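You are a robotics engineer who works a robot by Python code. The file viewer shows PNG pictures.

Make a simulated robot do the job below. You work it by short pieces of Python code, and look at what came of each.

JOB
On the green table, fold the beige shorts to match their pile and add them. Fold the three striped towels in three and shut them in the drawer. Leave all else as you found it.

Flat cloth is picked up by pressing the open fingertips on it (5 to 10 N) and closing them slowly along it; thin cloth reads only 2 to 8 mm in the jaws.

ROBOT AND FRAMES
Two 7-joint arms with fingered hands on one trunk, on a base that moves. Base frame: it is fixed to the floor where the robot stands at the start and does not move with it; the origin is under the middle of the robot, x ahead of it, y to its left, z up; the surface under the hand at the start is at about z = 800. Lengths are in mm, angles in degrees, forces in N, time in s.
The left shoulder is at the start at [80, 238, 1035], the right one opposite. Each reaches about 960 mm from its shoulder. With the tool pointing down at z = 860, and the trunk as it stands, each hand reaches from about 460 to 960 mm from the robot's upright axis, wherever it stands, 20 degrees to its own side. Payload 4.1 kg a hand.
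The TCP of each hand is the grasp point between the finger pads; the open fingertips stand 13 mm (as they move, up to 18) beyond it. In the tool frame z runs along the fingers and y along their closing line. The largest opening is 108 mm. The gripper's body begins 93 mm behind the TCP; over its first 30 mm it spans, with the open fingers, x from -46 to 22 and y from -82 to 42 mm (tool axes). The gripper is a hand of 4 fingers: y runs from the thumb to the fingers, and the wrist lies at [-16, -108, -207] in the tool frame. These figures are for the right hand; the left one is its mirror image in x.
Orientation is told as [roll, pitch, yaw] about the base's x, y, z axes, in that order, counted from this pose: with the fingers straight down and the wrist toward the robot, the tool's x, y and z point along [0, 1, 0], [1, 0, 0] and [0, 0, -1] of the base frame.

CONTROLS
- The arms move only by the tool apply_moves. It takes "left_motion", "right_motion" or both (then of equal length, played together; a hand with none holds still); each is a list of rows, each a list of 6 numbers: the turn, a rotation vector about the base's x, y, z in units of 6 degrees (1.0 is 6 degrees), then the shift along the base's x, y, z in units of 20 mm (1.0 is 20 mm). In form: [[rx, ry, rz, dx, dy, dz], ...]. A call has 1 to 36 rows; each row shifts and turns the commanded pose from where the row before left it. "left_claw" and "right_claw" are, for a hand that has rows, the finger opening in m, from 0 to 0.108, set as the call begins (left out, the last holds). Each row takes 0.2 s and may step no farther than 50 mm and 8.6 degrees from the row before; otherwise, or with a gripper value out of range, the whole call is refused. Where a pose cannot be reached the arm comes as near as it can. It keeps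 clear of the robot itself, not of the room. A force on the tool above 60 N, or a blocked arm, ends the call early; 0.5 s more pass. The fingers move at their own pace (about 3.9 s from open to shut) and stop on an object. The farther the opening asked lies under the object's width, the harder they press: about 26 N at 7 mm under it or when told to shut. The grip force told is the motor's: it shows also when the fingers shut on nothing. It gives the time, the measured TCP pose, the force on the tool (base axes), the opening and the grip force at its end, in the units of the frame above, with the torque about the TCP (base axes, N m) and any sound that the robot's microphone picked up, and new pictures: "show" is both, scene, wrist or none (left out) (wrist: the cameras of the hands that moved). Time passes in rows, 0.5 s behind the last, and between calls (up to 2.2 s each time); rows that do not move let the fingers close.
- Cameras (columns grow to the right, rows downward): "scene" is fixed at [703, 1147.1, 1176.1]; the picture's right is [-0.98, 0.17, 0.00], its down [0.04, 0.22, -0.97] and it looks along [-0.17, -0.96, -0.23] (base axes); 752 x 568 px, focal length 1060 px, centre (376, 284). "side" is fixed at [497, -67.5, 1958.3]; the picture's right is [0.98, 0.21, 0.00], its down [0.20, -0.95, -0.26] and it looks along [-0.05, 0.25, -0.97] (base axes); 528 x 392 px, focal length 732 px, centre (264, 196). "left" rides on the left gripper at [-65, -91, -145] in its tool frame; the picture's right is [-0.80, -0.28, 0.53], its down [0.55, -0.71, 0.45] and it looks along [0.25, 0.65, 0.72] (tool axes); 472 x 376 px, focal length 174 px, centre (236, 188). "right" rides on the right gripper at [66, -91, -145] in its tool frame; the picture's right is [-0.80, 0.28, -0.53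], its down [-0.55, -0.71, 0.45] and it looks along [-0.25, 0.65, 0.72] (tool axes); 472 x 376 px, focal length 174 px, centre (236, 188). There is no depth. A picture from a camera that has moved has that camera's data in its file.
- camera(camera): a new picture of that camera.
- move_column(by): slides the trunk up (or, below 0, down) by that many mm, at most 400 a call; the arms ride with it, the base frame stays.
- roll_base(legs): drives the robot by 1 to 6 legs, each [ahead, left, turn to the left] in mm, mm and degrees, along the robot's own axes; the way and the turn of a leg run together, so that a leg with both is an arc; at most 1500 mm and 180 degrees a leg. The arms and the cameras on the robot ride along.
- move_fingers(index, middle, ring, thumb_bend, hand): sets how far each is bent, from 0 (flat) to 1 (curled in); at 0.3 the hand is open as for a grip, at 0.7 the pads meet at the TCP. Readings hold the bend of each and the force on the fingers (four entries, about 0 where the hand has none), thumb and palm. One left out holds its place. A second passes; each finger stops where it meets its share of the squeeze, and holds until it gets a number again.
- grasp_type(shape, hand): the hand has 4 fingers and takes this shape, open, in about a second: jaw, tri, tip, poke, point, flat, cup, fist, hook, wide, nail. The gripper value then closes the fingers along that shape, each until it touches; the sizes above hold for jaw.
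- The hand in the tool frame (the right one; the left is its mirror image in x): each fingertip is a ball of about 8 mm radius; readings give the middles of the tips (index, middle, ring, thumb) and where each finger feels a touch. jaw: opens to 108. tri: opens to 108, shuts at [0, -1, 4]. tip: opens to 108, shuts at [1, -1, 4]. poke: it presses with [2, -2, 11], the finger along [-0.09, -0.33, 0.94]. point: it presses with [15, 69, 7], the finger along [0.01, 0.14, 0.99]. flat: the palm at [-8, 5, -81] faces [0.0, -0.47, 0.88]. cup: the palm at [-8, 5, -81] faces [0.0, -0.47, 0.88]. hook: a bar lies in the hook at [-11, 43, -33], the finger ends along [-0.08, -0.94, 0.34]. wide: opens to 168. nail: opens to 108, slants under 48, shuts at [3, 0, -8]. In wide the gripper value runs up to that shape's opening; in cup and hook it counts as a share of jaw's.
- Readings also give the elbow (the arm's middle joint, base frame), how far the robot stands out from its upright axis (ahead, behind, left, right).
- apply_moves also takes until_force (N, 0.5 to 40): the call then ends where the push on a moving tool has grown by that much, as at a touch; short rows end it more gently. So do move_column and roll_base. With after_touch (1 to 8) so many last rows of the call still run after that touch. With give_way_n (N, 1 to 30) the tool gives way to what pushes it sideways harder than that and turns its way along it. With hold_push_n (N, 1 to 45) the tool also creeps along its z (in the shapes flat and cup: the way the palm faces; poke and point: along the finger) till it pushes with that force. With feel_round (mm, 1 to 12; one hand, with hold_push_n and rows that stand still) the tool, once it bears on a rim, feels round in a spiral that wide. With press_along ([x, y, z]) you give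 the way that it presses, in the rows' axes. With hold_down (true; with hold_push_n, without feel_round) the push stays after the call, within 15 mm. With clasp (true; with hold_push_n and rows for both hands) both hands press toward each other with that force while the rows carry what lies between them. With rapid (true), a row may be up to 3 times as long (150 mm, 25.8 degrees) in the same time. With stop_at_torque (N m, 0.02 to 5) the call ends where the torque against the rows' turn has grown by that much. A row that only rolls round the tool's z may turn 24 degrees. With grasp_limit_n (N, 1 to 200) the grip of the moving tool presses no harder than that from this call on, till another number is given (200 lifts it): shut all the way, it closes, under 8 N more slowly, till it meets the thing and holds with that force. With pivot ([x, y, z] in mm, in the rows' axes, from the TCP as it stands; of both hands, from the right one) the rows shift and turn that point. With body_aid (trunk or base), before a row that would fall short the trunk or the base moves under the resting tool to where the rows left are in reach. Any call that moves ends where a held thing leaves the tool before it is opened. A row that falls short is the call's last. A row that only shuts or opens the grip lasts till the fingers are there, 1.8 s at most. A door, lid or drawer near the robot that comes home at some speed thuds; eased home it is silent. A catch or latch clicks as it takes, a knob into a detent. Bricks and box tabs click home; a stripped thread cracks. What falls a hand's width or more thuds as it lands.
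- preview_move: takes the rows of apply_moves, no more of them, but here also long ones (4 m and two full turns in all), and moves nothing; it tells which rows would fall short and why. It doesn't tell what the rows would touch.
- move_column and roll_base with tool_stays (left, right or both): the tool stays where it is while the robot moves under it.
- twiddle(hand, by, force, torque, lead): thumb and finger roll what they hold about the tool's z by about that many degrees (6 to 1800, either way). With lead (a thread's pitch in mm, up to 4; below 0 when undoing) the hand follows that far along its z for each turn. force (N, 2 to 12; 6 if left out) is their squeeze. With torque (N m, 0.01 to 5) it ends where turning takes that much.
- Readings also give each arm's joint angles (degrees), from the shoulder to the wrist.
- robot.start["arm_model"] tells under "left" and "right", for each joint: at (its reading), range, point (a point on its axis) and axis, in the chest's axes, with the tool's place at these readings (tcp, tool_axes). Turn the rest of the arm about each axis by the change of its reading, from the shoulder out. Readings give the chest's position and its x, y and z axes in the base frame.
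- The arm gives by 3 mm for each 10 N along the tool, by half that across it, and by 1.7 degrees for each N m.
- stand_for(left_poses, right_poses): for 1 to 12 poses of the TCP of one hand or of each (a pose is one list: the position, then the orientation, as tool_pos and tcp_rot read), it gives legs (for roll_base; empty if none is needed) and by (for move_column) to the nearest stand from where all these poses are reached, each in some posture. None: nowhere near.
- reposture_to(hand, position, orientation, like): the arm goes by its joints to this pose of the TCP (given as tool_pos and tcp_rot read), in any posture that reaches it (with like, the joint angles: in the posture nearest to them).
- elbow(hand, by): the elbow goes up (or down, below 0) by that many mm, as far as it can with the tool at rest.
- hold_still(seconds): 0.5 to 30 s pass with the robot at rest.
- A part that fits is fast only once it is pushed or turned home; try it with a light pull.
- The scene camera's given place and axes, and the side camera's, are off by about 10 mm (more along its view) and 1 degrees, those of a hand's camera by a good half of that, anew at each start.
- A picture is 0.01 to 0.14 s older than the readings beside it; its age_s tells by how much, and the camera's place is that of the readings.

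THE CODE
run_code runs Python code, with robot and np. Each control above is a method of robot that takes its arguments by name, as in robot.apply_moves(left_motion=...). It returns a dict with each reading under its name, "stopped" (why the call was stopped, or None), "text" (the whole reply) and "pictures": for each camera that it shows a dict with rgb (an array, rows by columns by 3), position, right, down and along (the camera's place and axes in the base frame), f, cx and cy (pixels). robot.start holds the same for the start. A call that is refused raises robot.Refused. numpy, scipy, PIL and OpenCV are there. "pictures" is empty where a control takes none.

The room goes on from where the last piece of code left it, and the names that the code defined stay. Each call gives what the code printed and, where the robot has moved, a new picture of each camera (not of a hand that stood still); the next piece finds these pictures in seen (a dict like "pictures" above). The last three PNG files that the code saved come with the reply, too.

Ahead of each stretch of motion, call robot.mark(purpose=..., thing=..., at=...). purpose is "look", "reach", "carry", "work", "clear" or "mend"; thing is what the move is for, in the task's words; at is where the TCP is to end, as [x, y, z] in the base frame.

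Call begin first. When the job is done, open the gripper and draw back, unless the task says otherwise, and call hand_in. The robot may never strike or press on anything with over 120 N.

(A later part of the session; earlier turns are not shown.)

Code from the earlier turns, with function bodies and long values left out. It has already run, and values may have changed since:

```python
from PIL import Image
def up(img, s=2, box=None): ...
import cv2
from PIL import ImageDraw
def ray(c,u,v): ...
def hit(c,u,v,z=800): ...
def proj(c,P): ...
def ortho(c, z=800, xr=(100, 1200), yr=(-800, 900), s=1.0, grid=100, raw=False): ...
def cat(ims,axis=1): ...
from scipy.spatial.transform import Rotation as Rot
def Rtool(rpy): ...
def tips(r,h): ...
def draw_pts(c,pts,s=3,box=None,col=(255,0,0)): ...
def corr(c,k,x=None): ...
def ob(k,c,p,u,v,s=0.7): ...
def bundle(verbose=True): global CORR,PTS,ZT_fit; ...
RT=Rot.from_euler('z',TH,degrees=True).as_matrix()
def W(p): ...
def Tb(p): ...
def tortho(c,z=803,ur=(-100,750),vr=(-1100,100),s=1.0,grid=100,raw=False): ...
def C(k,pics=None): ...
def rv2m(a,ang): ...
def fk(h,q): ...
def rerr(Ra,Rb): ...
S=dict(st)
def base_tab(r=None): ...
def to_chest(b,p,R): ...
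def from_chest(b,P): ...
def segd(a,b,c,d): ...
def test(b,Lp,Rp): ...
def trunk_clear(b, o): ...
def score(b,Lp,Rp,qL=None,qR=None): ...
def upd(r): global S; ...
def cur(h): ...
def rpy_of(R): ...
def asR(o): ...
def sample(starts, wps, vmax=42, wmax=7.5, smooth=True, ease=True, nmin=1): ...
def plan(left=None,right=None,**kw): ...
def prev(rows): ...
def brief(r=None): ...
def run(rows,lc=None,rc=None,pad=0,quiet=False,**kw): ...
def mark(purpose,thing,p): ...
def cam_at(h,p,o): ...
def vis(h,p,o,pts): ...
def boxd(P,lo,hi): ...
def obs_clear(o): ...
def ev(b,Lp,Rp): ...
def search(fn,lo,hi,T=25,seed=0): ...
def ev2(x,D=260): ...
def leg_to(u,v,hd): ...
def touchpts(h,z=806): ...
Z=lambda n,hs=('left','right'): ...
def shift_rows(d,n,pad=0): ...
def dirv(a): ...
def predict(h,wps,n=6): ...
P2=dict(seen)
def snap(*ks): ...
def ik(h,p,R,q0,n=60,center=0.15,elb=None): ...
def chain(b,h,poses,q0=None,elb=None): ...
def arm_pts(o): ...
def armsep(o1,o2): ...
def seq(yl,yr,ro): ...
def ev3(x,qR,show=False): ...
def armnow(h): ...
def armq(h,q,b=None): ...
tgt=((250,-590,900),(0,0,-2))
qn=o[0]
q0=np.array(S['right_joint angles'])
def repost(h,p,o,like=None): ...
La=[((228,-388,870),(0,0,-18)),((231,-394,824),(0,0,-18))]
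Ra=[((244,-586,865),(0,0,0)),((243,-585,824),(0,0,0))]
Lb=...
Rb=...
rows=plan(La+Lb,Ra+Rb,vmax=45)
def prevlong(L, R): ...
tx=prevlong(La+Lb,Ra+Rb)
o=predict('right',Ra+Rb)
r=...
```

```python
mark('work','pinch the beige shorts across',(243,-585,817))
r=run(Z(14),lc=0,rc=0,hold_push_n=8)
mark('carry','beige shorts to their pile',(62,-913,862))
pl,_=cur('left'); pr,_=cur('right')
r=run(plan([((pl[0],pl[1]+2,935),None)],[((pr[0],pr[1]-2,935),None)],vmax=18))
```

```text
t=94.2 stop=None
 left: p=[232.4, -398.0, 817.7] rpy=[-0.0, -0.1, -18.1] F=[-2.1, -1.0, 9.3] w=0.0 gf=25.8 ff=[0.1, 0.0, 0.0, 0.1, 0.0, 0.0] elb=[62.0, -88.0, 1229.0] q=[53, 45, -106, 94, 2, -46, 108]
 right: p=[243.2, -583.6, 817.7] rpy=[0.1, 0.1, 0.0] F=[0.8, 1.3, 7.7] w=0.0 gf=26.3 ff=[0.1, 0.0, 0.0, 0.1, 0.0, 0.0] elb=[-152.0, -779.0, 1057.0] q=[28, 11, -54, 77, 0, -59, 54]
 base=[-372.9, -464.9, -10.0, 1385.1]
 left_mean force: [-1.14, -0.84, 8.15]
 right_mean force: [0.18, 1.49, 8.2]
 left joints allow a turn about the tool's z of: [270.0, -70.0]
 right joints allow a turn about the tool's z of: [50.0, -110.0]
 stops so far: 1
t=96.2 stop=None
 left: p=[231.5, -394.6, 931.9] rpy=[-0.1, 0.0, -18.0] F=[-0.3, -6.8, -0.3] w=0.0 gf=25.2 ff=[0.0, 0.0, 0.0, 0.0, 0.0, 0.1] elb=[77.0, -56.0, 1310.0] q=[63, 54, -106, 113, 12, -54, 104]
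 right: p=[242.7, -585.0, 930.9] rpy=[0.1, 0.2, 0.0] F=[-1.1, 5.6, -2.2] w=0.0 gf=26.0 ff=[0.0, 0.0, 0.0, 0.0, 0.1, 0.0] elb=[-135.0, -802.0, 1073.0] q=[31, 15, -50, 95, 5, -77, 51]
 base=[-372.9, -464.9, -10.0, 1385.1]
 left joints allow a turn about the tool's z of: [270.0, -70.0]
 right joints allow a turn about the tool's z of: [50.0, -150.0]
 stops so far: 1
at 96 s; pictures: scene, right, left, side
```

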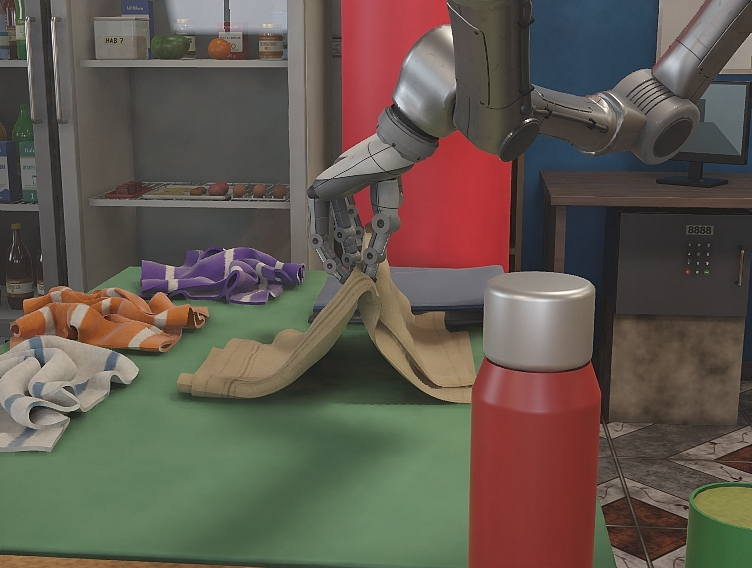

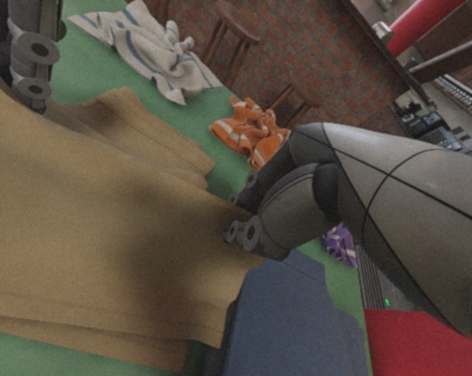

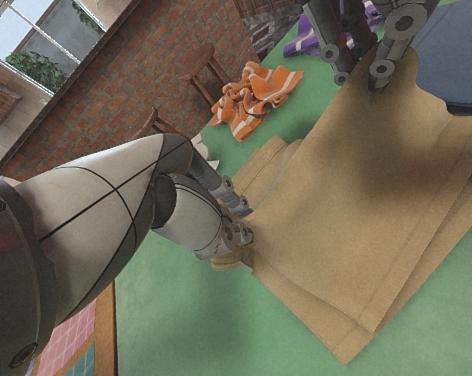

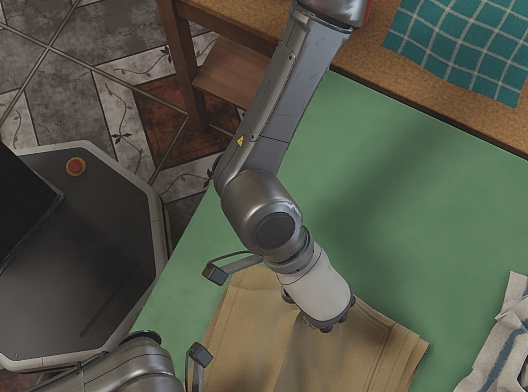

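```python
r=run(plan([((233,-399,1000),None),((240,-402,1128),None)],[((243,-583,1000),None),((247,-586,1128),None)],vmax=24))
```

```text
t=99.6 stop=None
 left: p=[239.9, -401.7, 1126.7] rpy=[0.0, 0.0, -18.0] F=[1.3, -0.8, -1.6] w=0.0 gf=26.4 ff=[0.1, 0.0, 0.0, 0.0, 0.1, 0.0] elb=[74.0, -38.0, 1453.0] q=[85, 65, -102, 130, 36, -60, 96]
 right: p=[247.5, -587.2, 1127.7] rpy=[-0.0, 0.3, 0.0] F=[0.1, 1.2, -1.6] w=0.0 gf=26.0 ff=[0.0, 0.0, 0.0, 0.0, 0.0, 0.0] elb=[-59.0, -800.0, 1138.0] q=[44, 14, -40, 110, 16, -103, 48]
 base=[-372.9, -464.9, -10.0, 1388.0]
 left joints allow a turn about the tool's z of: [50.0, -70.0]
 right joints allow a turn about the tool's z of: [30.0, -230.0]
 stops so far: 1
at 100 s; pictures: scene, right, left, side
```

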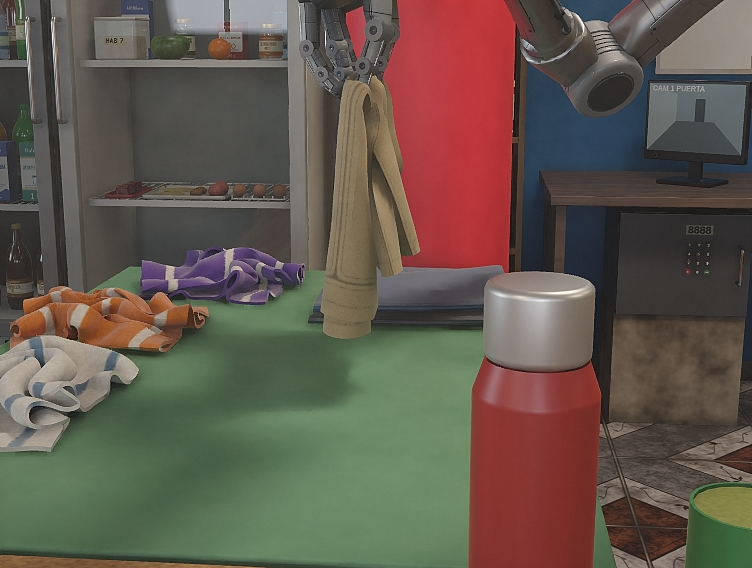

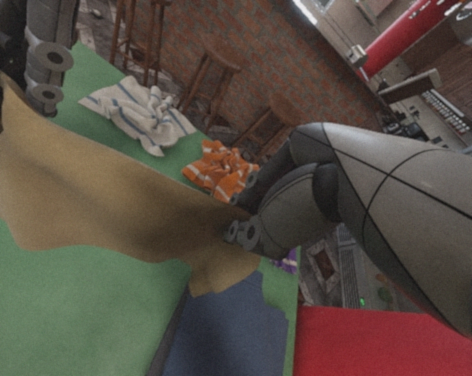

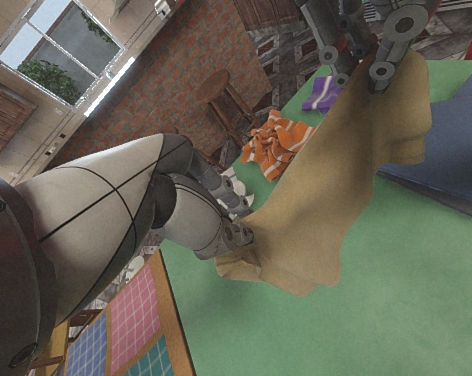

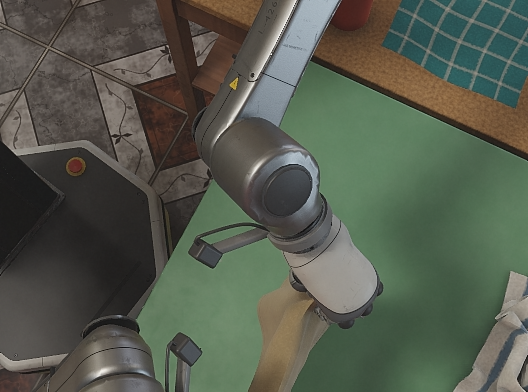

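```python
def hitv(c,u,v,vv):
    d=RT.T@ray(c,u,v); p=Tb(c['position']); return p+d*(vv-p[1])/d[1]
def hitT(c,u,v,z=802): return Tb(hit(c,u,v,z))
sc=C('scene')
for n,(u,v,vv) in dict(wb_l=(324,337,-350),wb_r=(371,333,-350),wb2=(376,318,-450),hem1=(382,277,-400),hem2=(402,272,-400),hem3=(419,252,-640),top=(350,80,-350)).items(): print(n,hitv(sc,u,v,vv).round())
cat([up(seen['scene']['rgb'],3.2,(290,50,450,350)),up(seen['left']['rgb'],3.2,(200,30,460,330))]).save('a.png')
```

```text
wb_l [ 260. -350.  872.]
wb_r [ 211. -350.  878.]
wb2 [ 216. -450.  868.]
hem1 [ 204. -400.  926.]
hem2 [ 183. -400.  932.]
hem3 [ 178. -640.  909.]
top [ 232. -350. 1134.]
at 100 s; pictures: a.png
```

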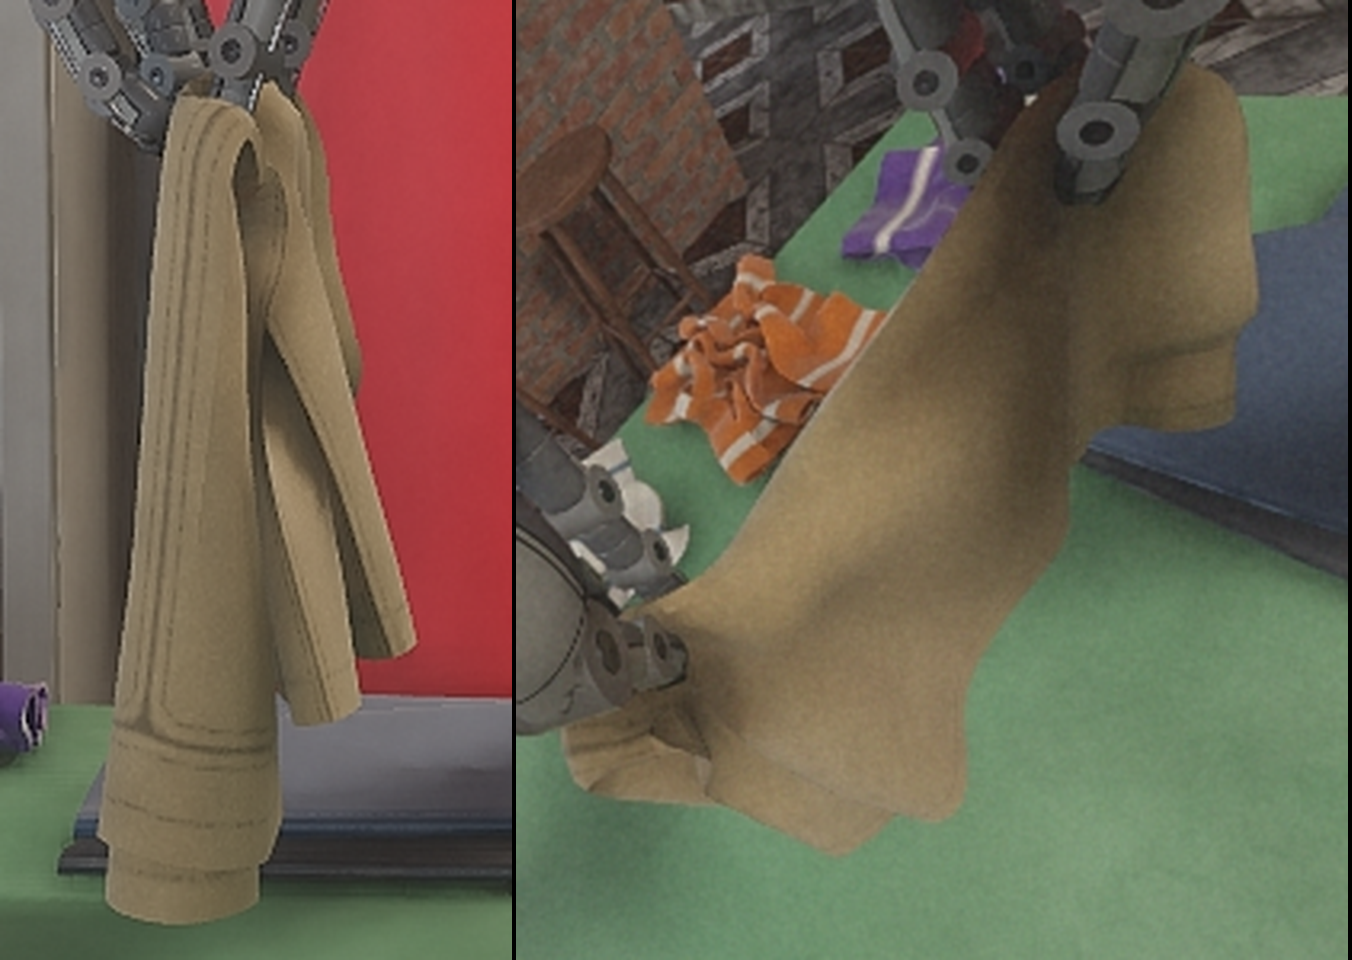

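```python
def two(u,z,ro,pi,vl=-718): return ((u-3,vl,z),(ro,pi,-22)),((u+3,vl-185,z),(ro,pi,-5))
ws=[two(300,1135,-5,-8,-560),two(362,1112,-10,-15),two(330,1062,-10,-18),two(290,1028,-9,-20),two(225,1008,-7,-24),two(140,935,-4,-30),two(70,858,0,-36)]
Lw=[w[0] for w in ws]; Rw=[w[1] for w in ws]
print(prevlong(Lw,Rw)); o=predict('right',Rw); ol=predict('left',Lw)
print([round(armsep(a,c)) for a,c in zip(o,ol)])
```

```text
every row is in reach
right (303, -745, 1135) err 0 elbow [ -83. -899. 1168.] wrist [ 168. -731. 1326.] obs 159 q [ 43.  30. -37. 106.  18. -88.  45.]
right (365, -903, 1112) err 0 elbow [-108. -951. 1193.] wrist [ 209. -869. 1284.] obs 109 q [ 42.  39. -35.  89.  18. -64.  36.]
right (333, -903, 1062) err 0 elbow [-152. -955. 1156.] wrist [ 169. -868. 1225.] obs 118 q [ 33.  39. -35.  93.  10. -58.  40.]
right (293, -903, 1028) err 0 elbow [-199. -960. 1130.] wrist [ 123. -872. 1186.] obs 136 q [ 25.  40. -33.  97.   4. -54.  43.]
right (228, -903, 1008) err 0 elbow [-277. -965. 1107.] wrist [  46. -878. 1154.] obs 145 q [ 13.  42. -30. 106.  -3. -49.  47.]
right (143, -903, 935) err 0 elbow [-388. -918. 1067.] wrist [ -54. -887. 1061.] obs 140 q [ -5.  35. -23. 104. -20. -29.  52.]
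right (73, -903, 858) err 0 elbow [-454. -824. 1037.] wrist [-137. -901.  962.] obs 137 q [-17.  21. -10.  93. -30.  -1.  48.]
left (297, -560, 1135) err 0 elbow [ 128. -149. 1398.] wrist [ 184. -477. 1323.] obs 420 q [ 81.  45. -93. 111.  33. -58.  96.]
left (359, -718, 1112) err 0 elbow [ 131. -290. 1328.] wrist [ 233. -611. 1278.] obs 370 q [ 77.  22. -87.  80.  27. -50.  93.]
left (327, -718, 1062) err 0 elbow [ 115. -281. 1268.] wrist [ 193. -608. 1220.] obs 372 q [ 69.  20. -85.  82.  13. -53.  96.]
left (287, -718, 1028) err 0 elbow [  94. -277. 1221.] wrist [ 147. -609. 1181.] obs 371 q [ 61.  18. -84.  85.   3. -58.  97.]
left (222, -718, 1008) err 0 elbow [  64. -275. 1173.] wrist [  69. -612. 1150.] obs 370 q [ 54.  15. -84.  91.  -9. -68.  98.]
left (137, -718, 935) err 0 elbow [  -5. -285. 1100.] wrist [ -34. -616. 1059.] obs 368 q [ 41.   9. -89.  86. -29. -73. 102.]
left (67, -718, 858) err 0 elbow [ -87. -305. 1050.] wrist [-121. -624.  962.] obs 365 q [ 29.   2. -93.  71. -48. -74. 108.]
[200, 193, 198, 202, 209, 218, 220]
at 102 s; pictures: scene, side
```

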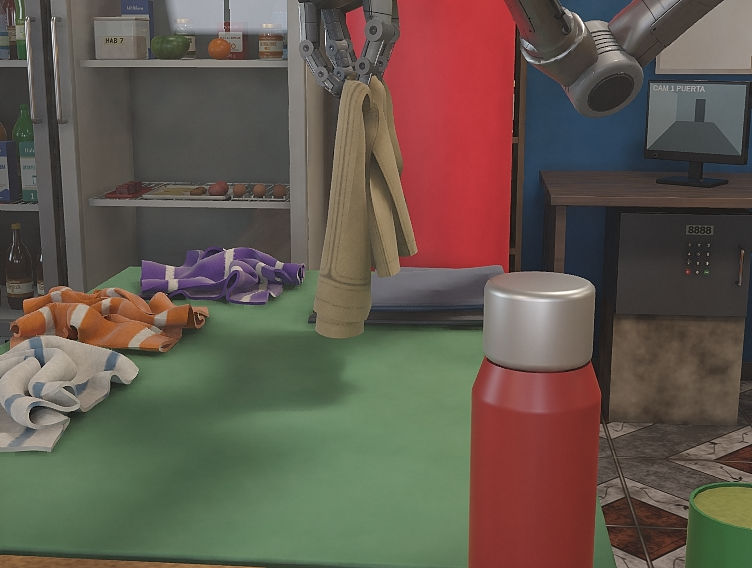

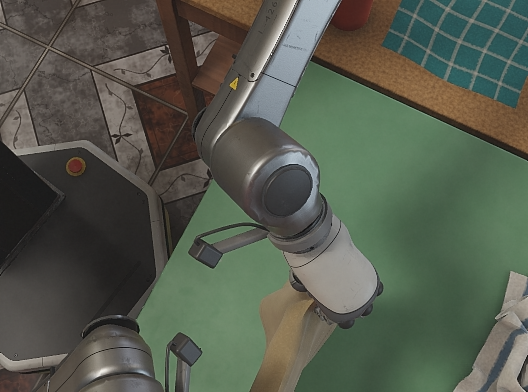

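```python
def ori(yaw,pitch=0,roll=0): return Rot.from_euler('y',pitch,degrees=True).as_matrix()@Rot.from_euler('x',roll,degrees=True).as_matrix()@Rtool((0,0,yaw))
def two(u,z,ro,pi,vl=-718): return ((u-3,vl,z),ori(-21,pi,ro)),((u+3,vl-184,z),ori(-4,pi,ro))
ws=[two(300,1135,-5,-8,-560),two(355,1112,-9,-15)]
r=run(plan([w[0] for w in ws],[w[1] for w in ws],vmax=22),pad=2)
print(obs_clear(armnow('right')))
N=snap('scene'); up(N['scene']['rgb'],3.2,(200,80,480,350)).save('a.png')
```

```text
t=107.6 stop=None
 left: p=[352.2, -717.1, 1112.3] rpy=[-2.6, -17.0, -21.7] F=[-0.2, -3.3, 0.5] w=0.0 gf=25.7 ff=[0.0, 0.0, 0.0, 0.1, 0.0, 0.1] elb=[134.0, -309.0, 1371.0] q=[86, 21, -98, 83, 27, -56, 102]
 right: p=[358.3, -901.3, 1111.6] rpy=[-7.9, -15.9, -4.0] F=[0.4, 1.2, -1.3] w=0.0 gf=25.7 ff=[0.0, 0.0, 0.0, 0.0, 0.0, 0.0] elb=[-119.0, -940.0, 1167.0] q=[38, 37, -27, 92, 18, -65, 31]
 base=[-372.9, -464.9, -10.0, 1385.4]
 left_mean force: [-0.24, -1.85, 0.76]
 right_mean force: [0.76, 0.8, -1.62]
 left joints allow a turn about the tool's z of: [100.0, -60.0]
 right joints allow a turn about the tool's z of: [30.0, -120.0]
 stops so far: 1
117.97978619273223
at 108 s; pictures: scene, right, left, side, a.png
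```

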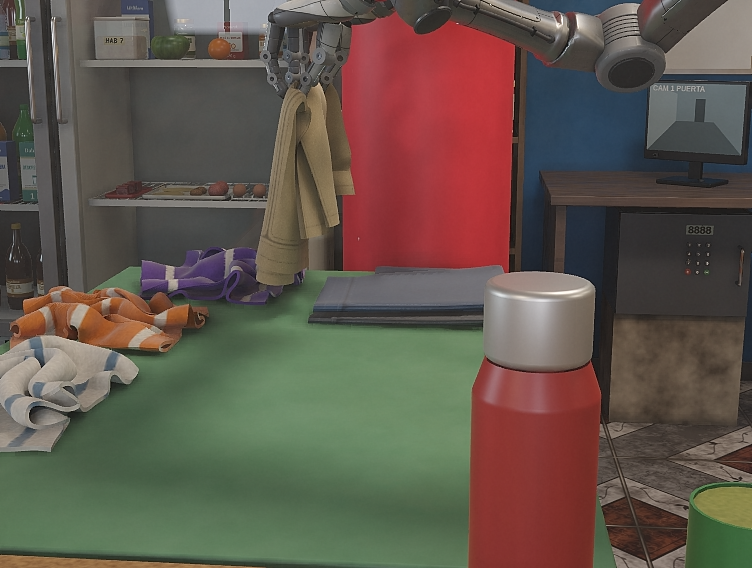

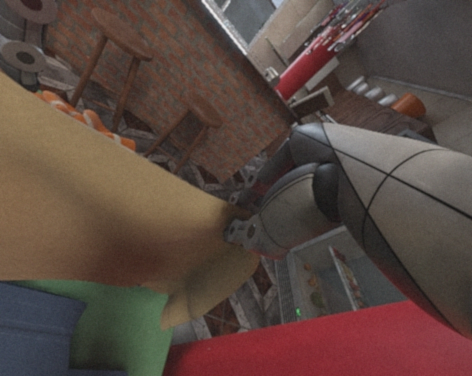

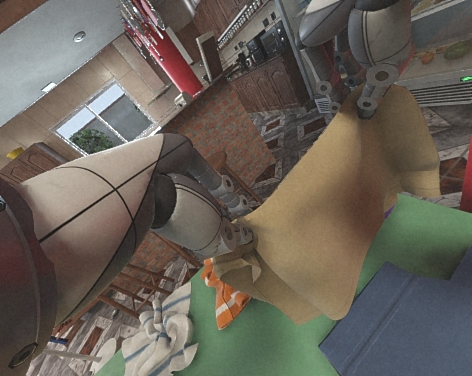

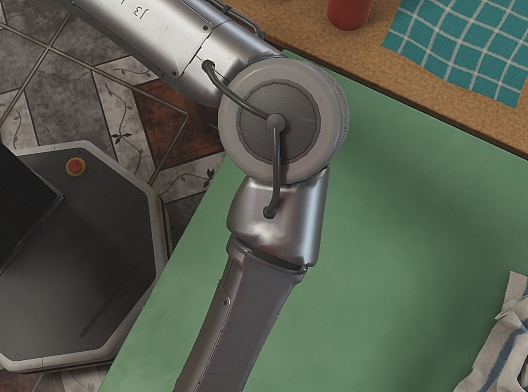

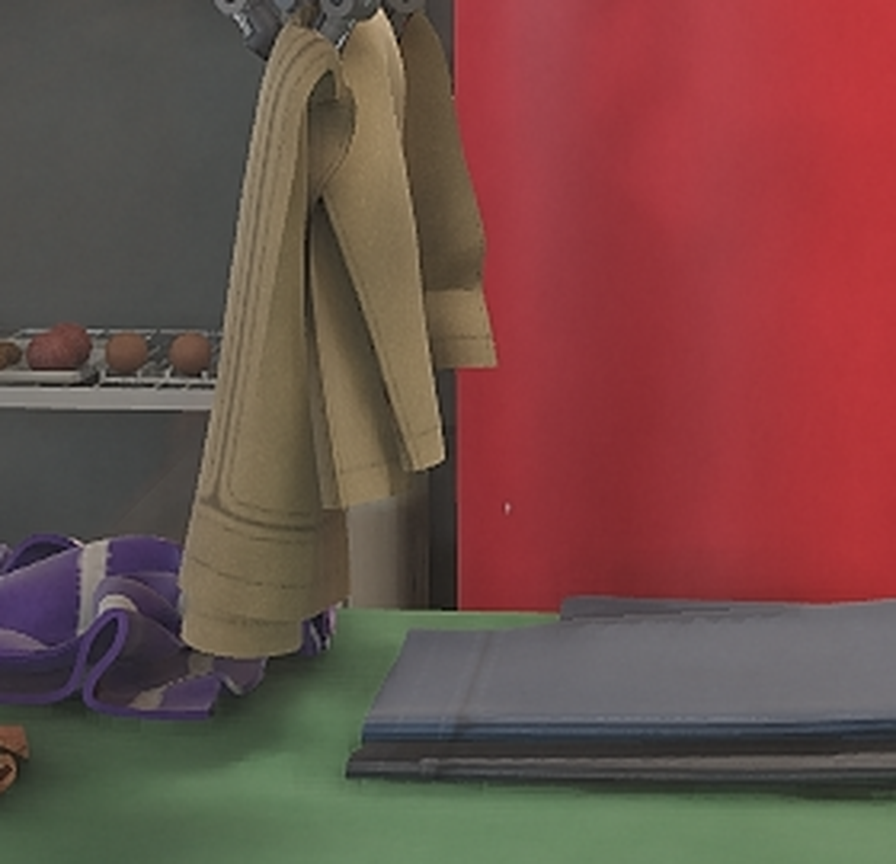

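```python
ws=[two(330,1074,-8,-18),two(296,1030,-7,-21),two(225,1004,-5,-25)]
r=run(plan([w[0] for w in ws],[w[1] for w in ws],vmax=14))
print(obs_clear(armnow('right')))
N=snap('scene'); up(N['scene']['rgb'],3.6,(240,130,520,350)).save('a.png')
```

```text
t=112.2 stop=None
 left: p=[222.1, -718.0, 1004.0] rpy=[4.6, -25.2, -23.3] F=[3.8, 1.0, -1.6] w=0.0 gf=26.2 ff=[0.1, 0.0, 0.0, 0.0, 0.0, 0.0] elb=[109.0, -335.0, 1276.0] q=[74, 13, -106, 92, 5, -79, 114]
 right: p=[227.6, -902.6, 1004.2] rpy=[-3.3, -25.1, -4.1] F=[-0.2, 0.7, -1.5] w=0.0 gf=26.0 ff=[0.0, 0.0, 0.0, 0.0, 0.0, 0.1] elb=[-290.0, -936.0, 1078.0] q=[10, 36, -21, 108, 3, -46, 36]
 base=[-372.9, -464.9, -10.0, 1384.5]
 left joints allow a turn about the tool's z of: [170.0, -70.0]
 right joints allow a turn about the tool's z of: [30.0, -60.0]
 stops so far: 1
137.92998951064124
at 112 s; pictures: scene, right, left, side, a.png
```

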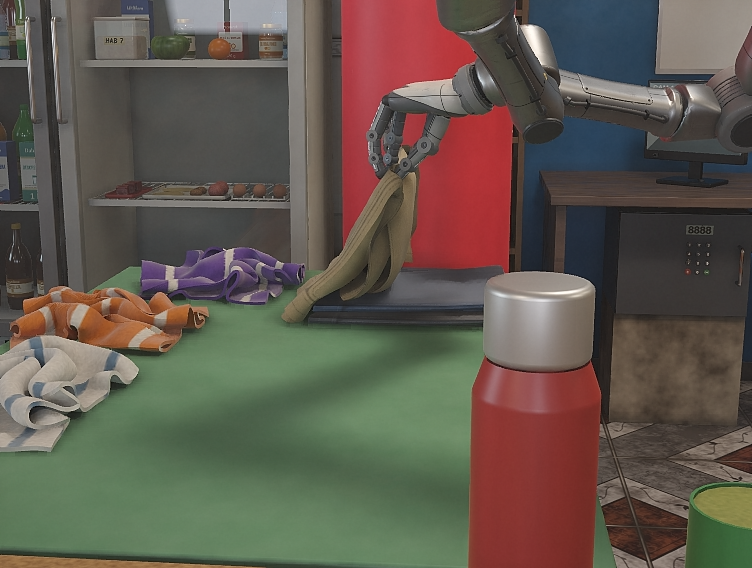

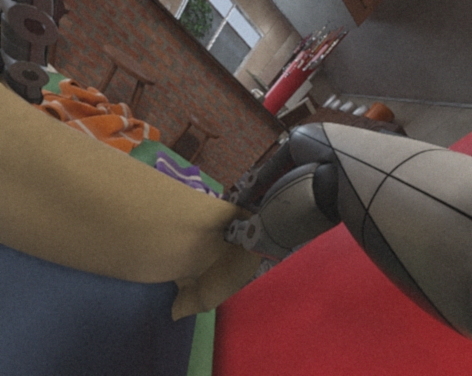

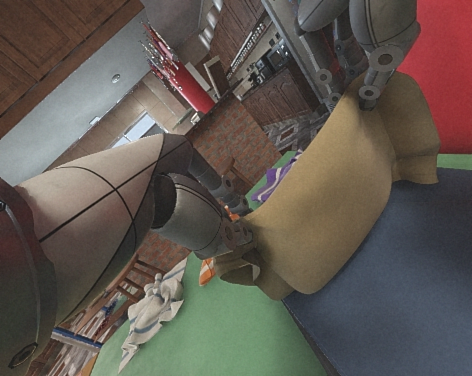

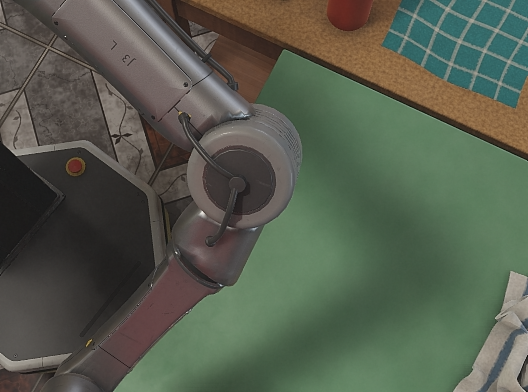

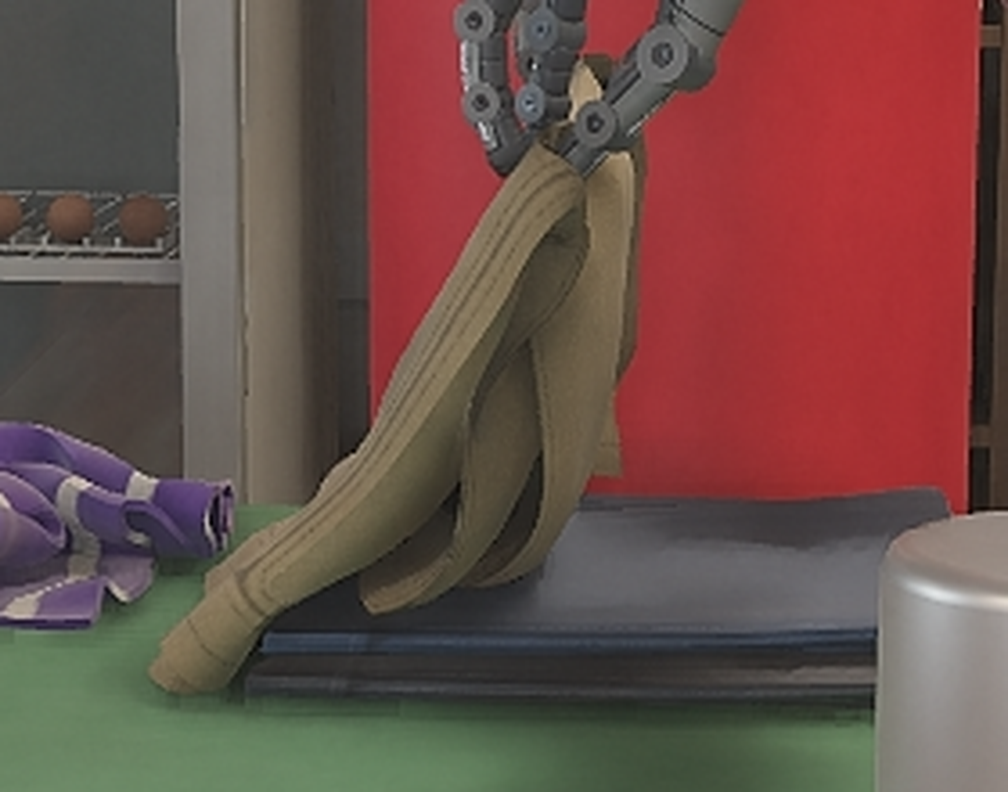

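```python
ws=[two(160,972,-3,-29),two(108,915,-1,-33),two(72,862,0,-37)]
Lw=[w[0] for w in ws]; Rw=[w[1] for w in ws]
print(prevlong(Lw,Rw))
r=run(plan(Lw,Rw,vmax=14))
N=snap('scene'); up(N['scene']['rgb'],4,(260,190,560,350)).save('a.png')
```

```text
every row is in reach
t=116.1 stop=None
 left: p=[68.5, -718.1, 863.1] rpy=[15.4, -33.9, -25.7] F=[4.0, -0.8, 0.6] w=0.0 gf=25.6 ff=[0.2, 0.0, 0.1, 0.1, 0.1, 0.0] elb=[-26.0, -374.0, 1107.0] q=[46, -5, -113, 72, -20, -95, 110]
 right: p=[74.8, -901.5, 862.0] rpy=[3.3, -37.1, -5.5] F=[-0.2, 1.0, 0.1] w=0.0 gf=25.8 ff=[0.0, 0.0, 0.0, 0.1, 0.0, 0.0] elb=[-458.0, -831.0, 1038.0] q=[-17, 23, -11, 98, -9, -3, 31]
 base=[-372.9, -464.9, -10.0, 1385.1]
 left joints allow a turn about the tool's z of: [110.0, -20.0]
 right joints allow a turn about the tool's z of: [30.0, -290.0]
 stops so far: 1
at 116 s; pictures: scene, right, left, side, a.png
```

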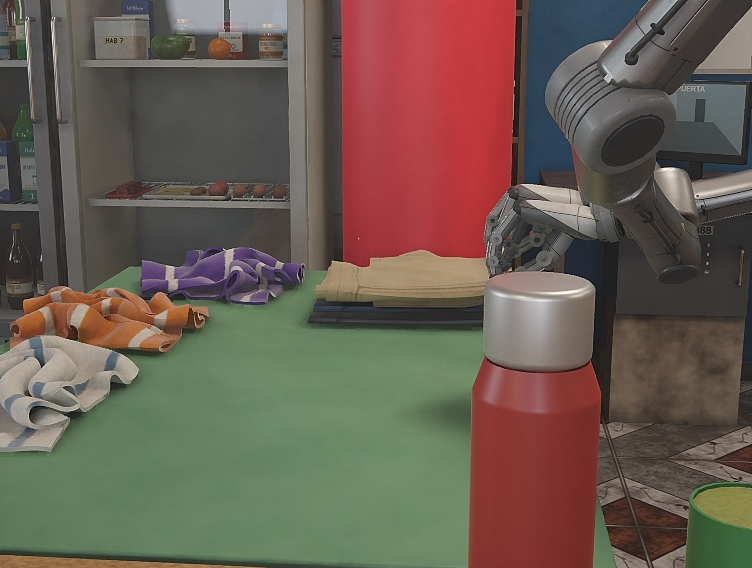

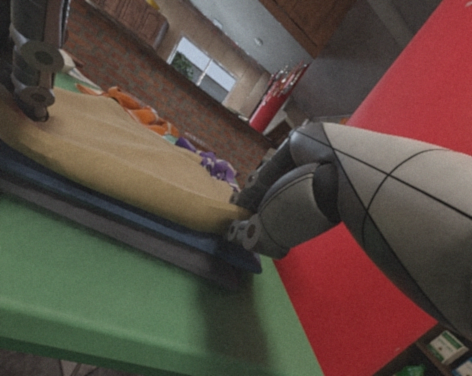

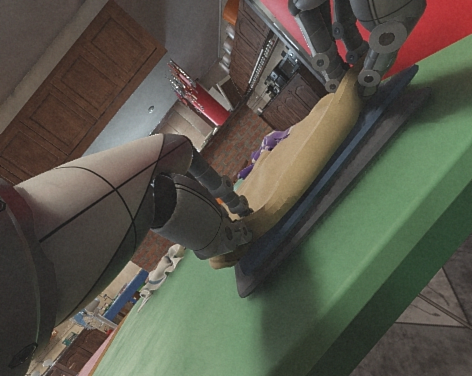

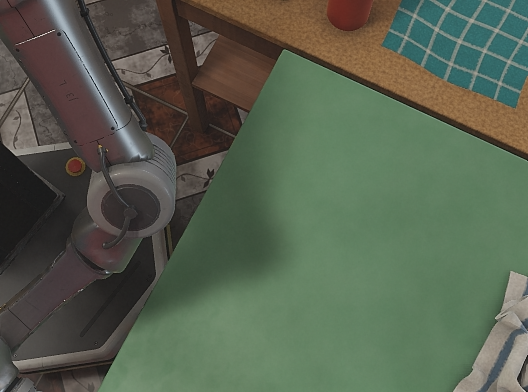

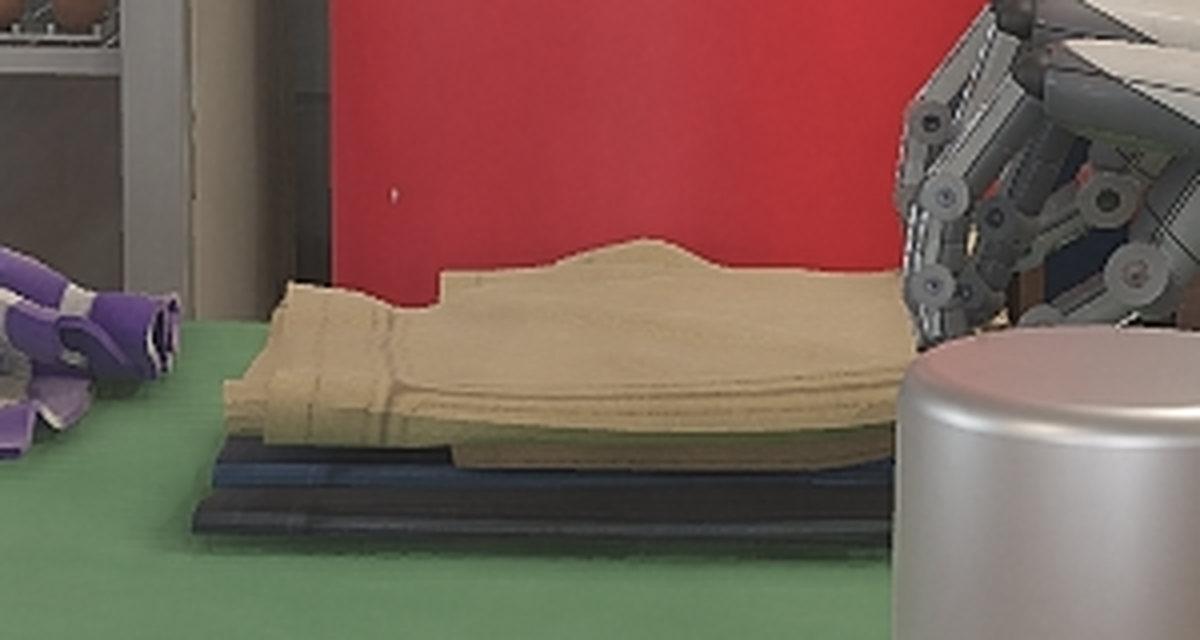

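```python
Lw=[((45,-712,892),None),((-30,-640,925),ori(-20,-30))]
Rw=[((50,-900,892),None),((-30,-890,925),ori(-4,-30))]
tx=prevlong(Lw,Rw); print(tx); o=predict('right',Rw); ol=predict('left',Lw)
if 'short' not in tx:
    mark('clear','let go of the beige shorts',(-30,-890,925))
    r=run(Z(5),lc=26,rc=26,quiet=True)
    r=run(plan(Lw,Rw,vmax=18))
    N=snap('scene'); up(N['scene']['rgb'],4,(260,190,560,350)).save('a.png')
```

```text
every row is in reach
right (50, -900, 892) err 0 elbow [-487. -841. 1051.] wrist [-162. -908.  991.] obs 143 q [-21.  25. -11. 105. -10.  -6.  33.]
right (-30, -890, 925) err 0 elbow [-559. -868. 1103.] wrist [-228. -899. 1050.] obs 191 q [-32.  33. -13. 120. -10. -15.  38.]
left (45, -712, 892) err 0 elbow [ -57. -348. 1075.] wrist [-155. -659. 1001.] obs 354 q [  38.   -3. -103.   77.  -33.  -95.   99.]
left (-30, -640, 925) err 0 elbow [-123. -269. 1028.] wrist [-217. -588. 1056.] obs 343 q [ 22.   5. -96.  99. -45. -99.  84.]
t=121.4 stop=None
 left: p=[-29.8, -640.0, 925.3] rpy=[11.2, -28.5, -23.0] F=[0.8, -4.9, -0.7] w=26.0 gf=0.1 ff=[0.0, 0.1, 0.0, 0.0, 0.0, 0.1] elb=[-120.0, -268.0, 1028.0] q=[23, 5, -96, 99, -45, -99, 84]
 right: p=[-30.5, -890.1, 924.9] rpy=[2.2, -30.0, -4.8] F=[0.5, 1.5, 0.2] w=27.0 gf=0.1 ff=[0.1, 0.0, 0.0, 0.0, 0.1, 0.0] elb=[-561.0, -863.0, 1102.0] q=[-32, 32, -12, 120, -9, -16, 36]
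 base=[-372.9, -464.9, -10.0, 1385.0]
 left joints allow a turn about the tool's z of: [150.0, -30.0]
 right joints allow a turn about the tool's z of: [50.0, -290.0]
 stops so far: 1
at 121 s; pictures: scene, right, left, side, a.png
```

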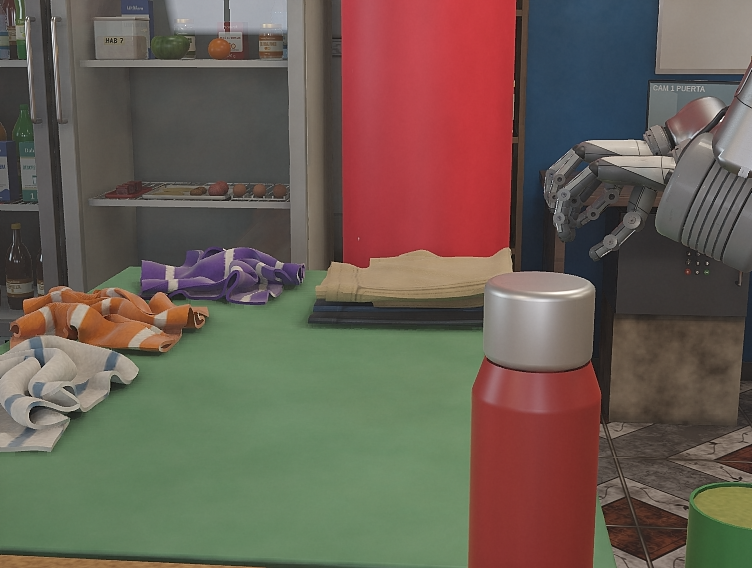

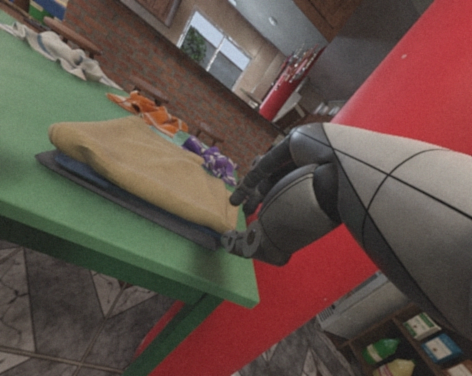

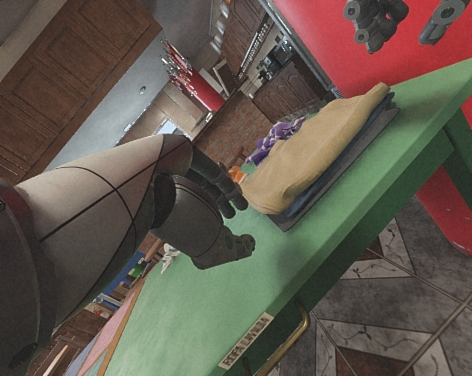

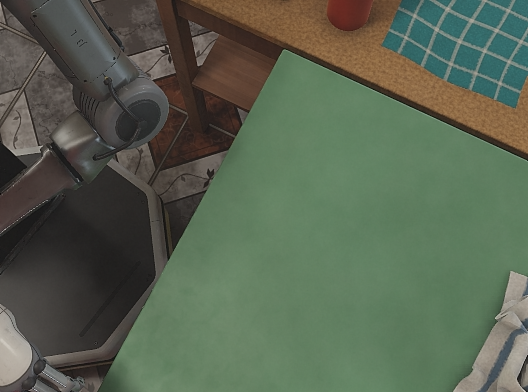

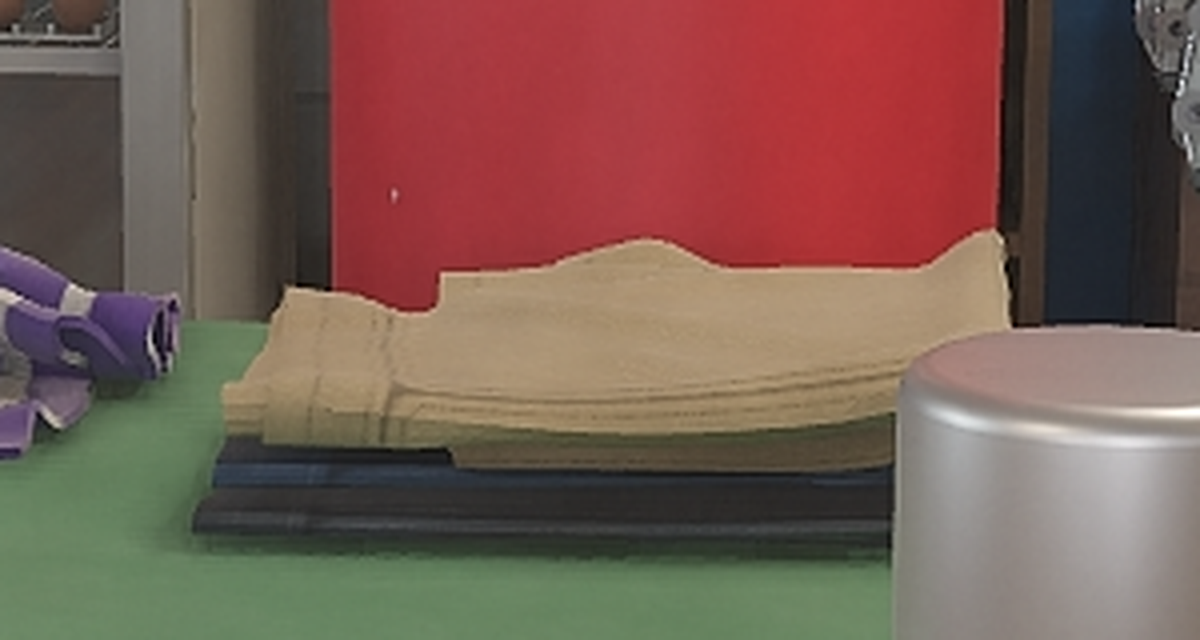

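```python
P3=dict(seen)
def front(c,u0,vr=(-1100,-200),zr=(550,900),s=1.5,grid=50):
    zs=zr[1]-(np.arange(int((zr[1]-zr[0])*s))+.5)/s; vs=vr[1]-(np.arange(int((vr[1]-vr[0])*s))+.5)/s
    Zz,V=np.meshgrid(zs,vs,indexing='ij'); q=proj(c,W(np.stack([np.full_like(V,u0),V,Zz],-1)))
    mu=q[...,0].astype(np.float32)-0.5; mv=q[...,1].astype(np.float32)-0.5; mu[q[...,2]<=1]=-10
    out=cv2.remap(np.ascontiguousarray(c['rgb']),mu,mv,cv2.INTER_CUBIC)
    out=(255*(out/255.)**0.7).astype(np.uint8)
    im=Image.fromarray(out); d=ImageDraw.Draw(im,'RGBA')
    for z in np.arange(np.ceil(zr[0]/grid)*grid,zr[1]+1,grid): r_=(zr[1]-z)*s; d.line([(0,r_),(im.width,r_)],fill=(255,255,255,60)); d.text((2,r_+1),f'z{int(z)}',fill=(255,255,0))
    for y in np.arange(np.ceil(vr[0]/grid)*grid,vr[1]+1,grid): cc=(vr[1]-y)*s; d.line([(cc,0),(cc,im.height)],fill=(255,255,255,60)); d.text((cc+2,12),f'v{int(y)}',fill=(255,255,0))
    return im
cat([front(C('left'),0,vr=(-1100,-350)),front(C('right'),0,vr=(-1100,-350))],0).save('a.png')
g=(255*(seen['left']['rgb']/255.)**0.7).astype(np.uint8)
up(g,6,(200,250,370,376)).save('b.png')
print(Tb(C('left')['position']),Tb(C('right')['position']))
```

```text
[-194.69940868 -667.4126561   996.57210012] [-173.11091939 -821.13774059  999.42775999]
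at 121 s; pictures: a.png, b.png
```

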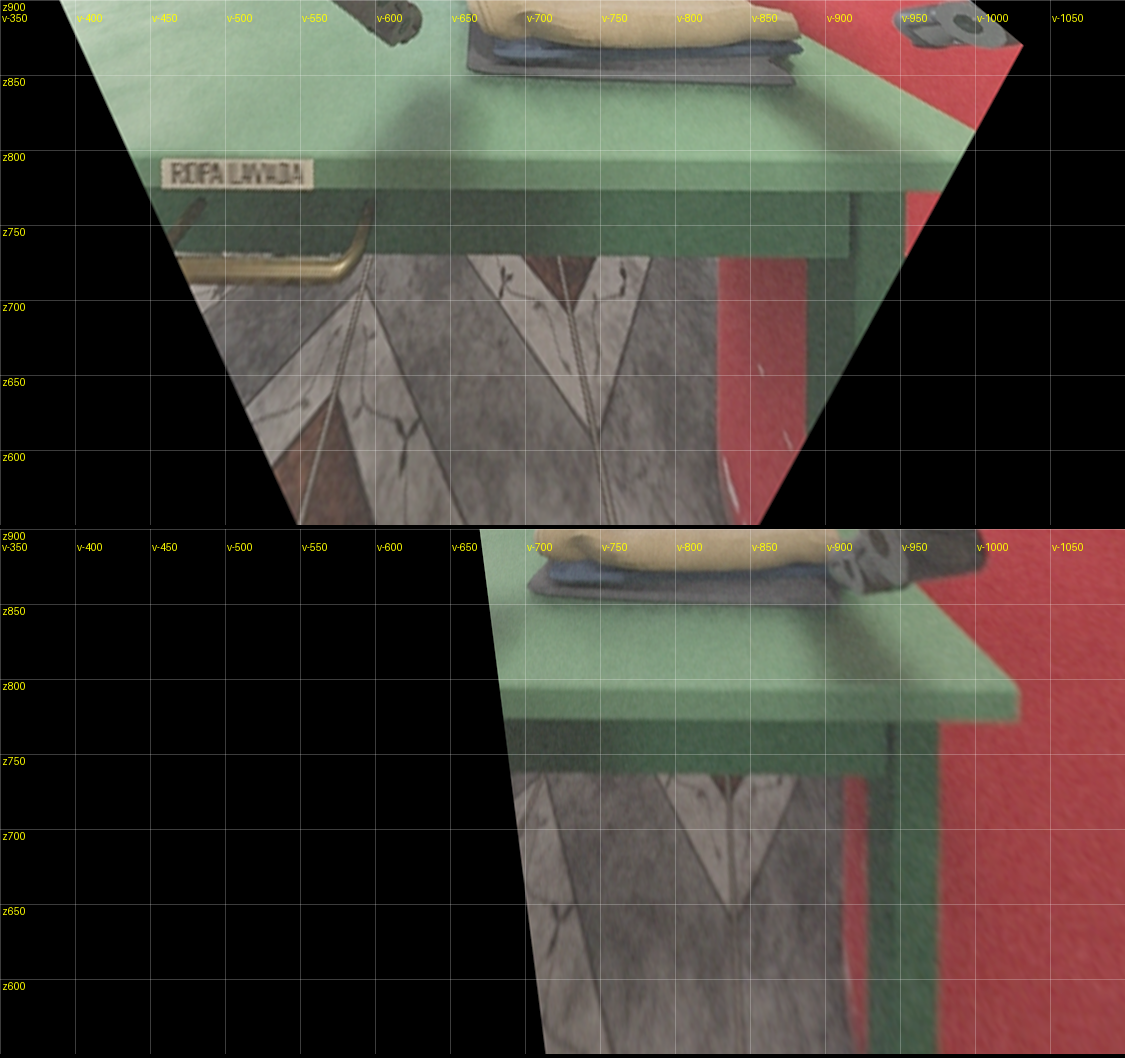

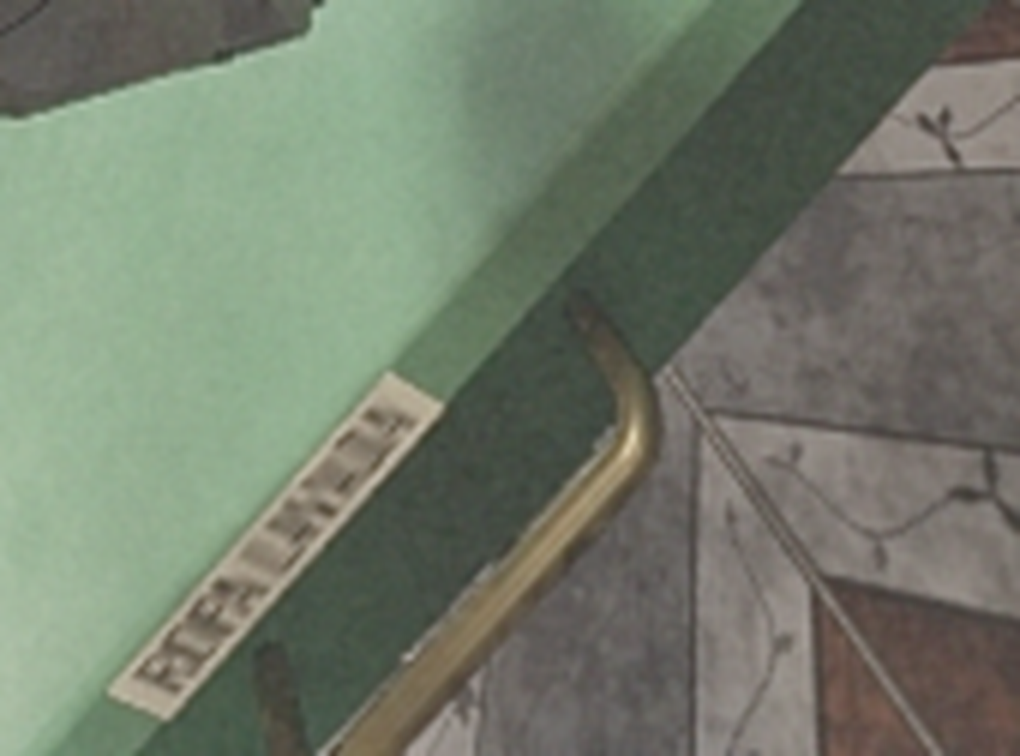

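```python
cat([up(seen['right']['rgb'],3.6,(20,90,270,270)),up(seen['left']['rgb'],3.6,(225,65,415,245))]).save('a.png')
up(seen['scene']['rgb'],4.6,(0,235,320,460)).save('b.png')
cat([tortho(C('right',P2),z=815,ur=(440,740),vr=(-480,-140),s=2.2,grid=50),tortho(C('left',P2),z=815,ur=(340,740),vr=(-1060,-460),s=1.5,grid=50)]).save('c.png')
```

```text
at 121 s; pictures: a.png, b.png, c.png
```

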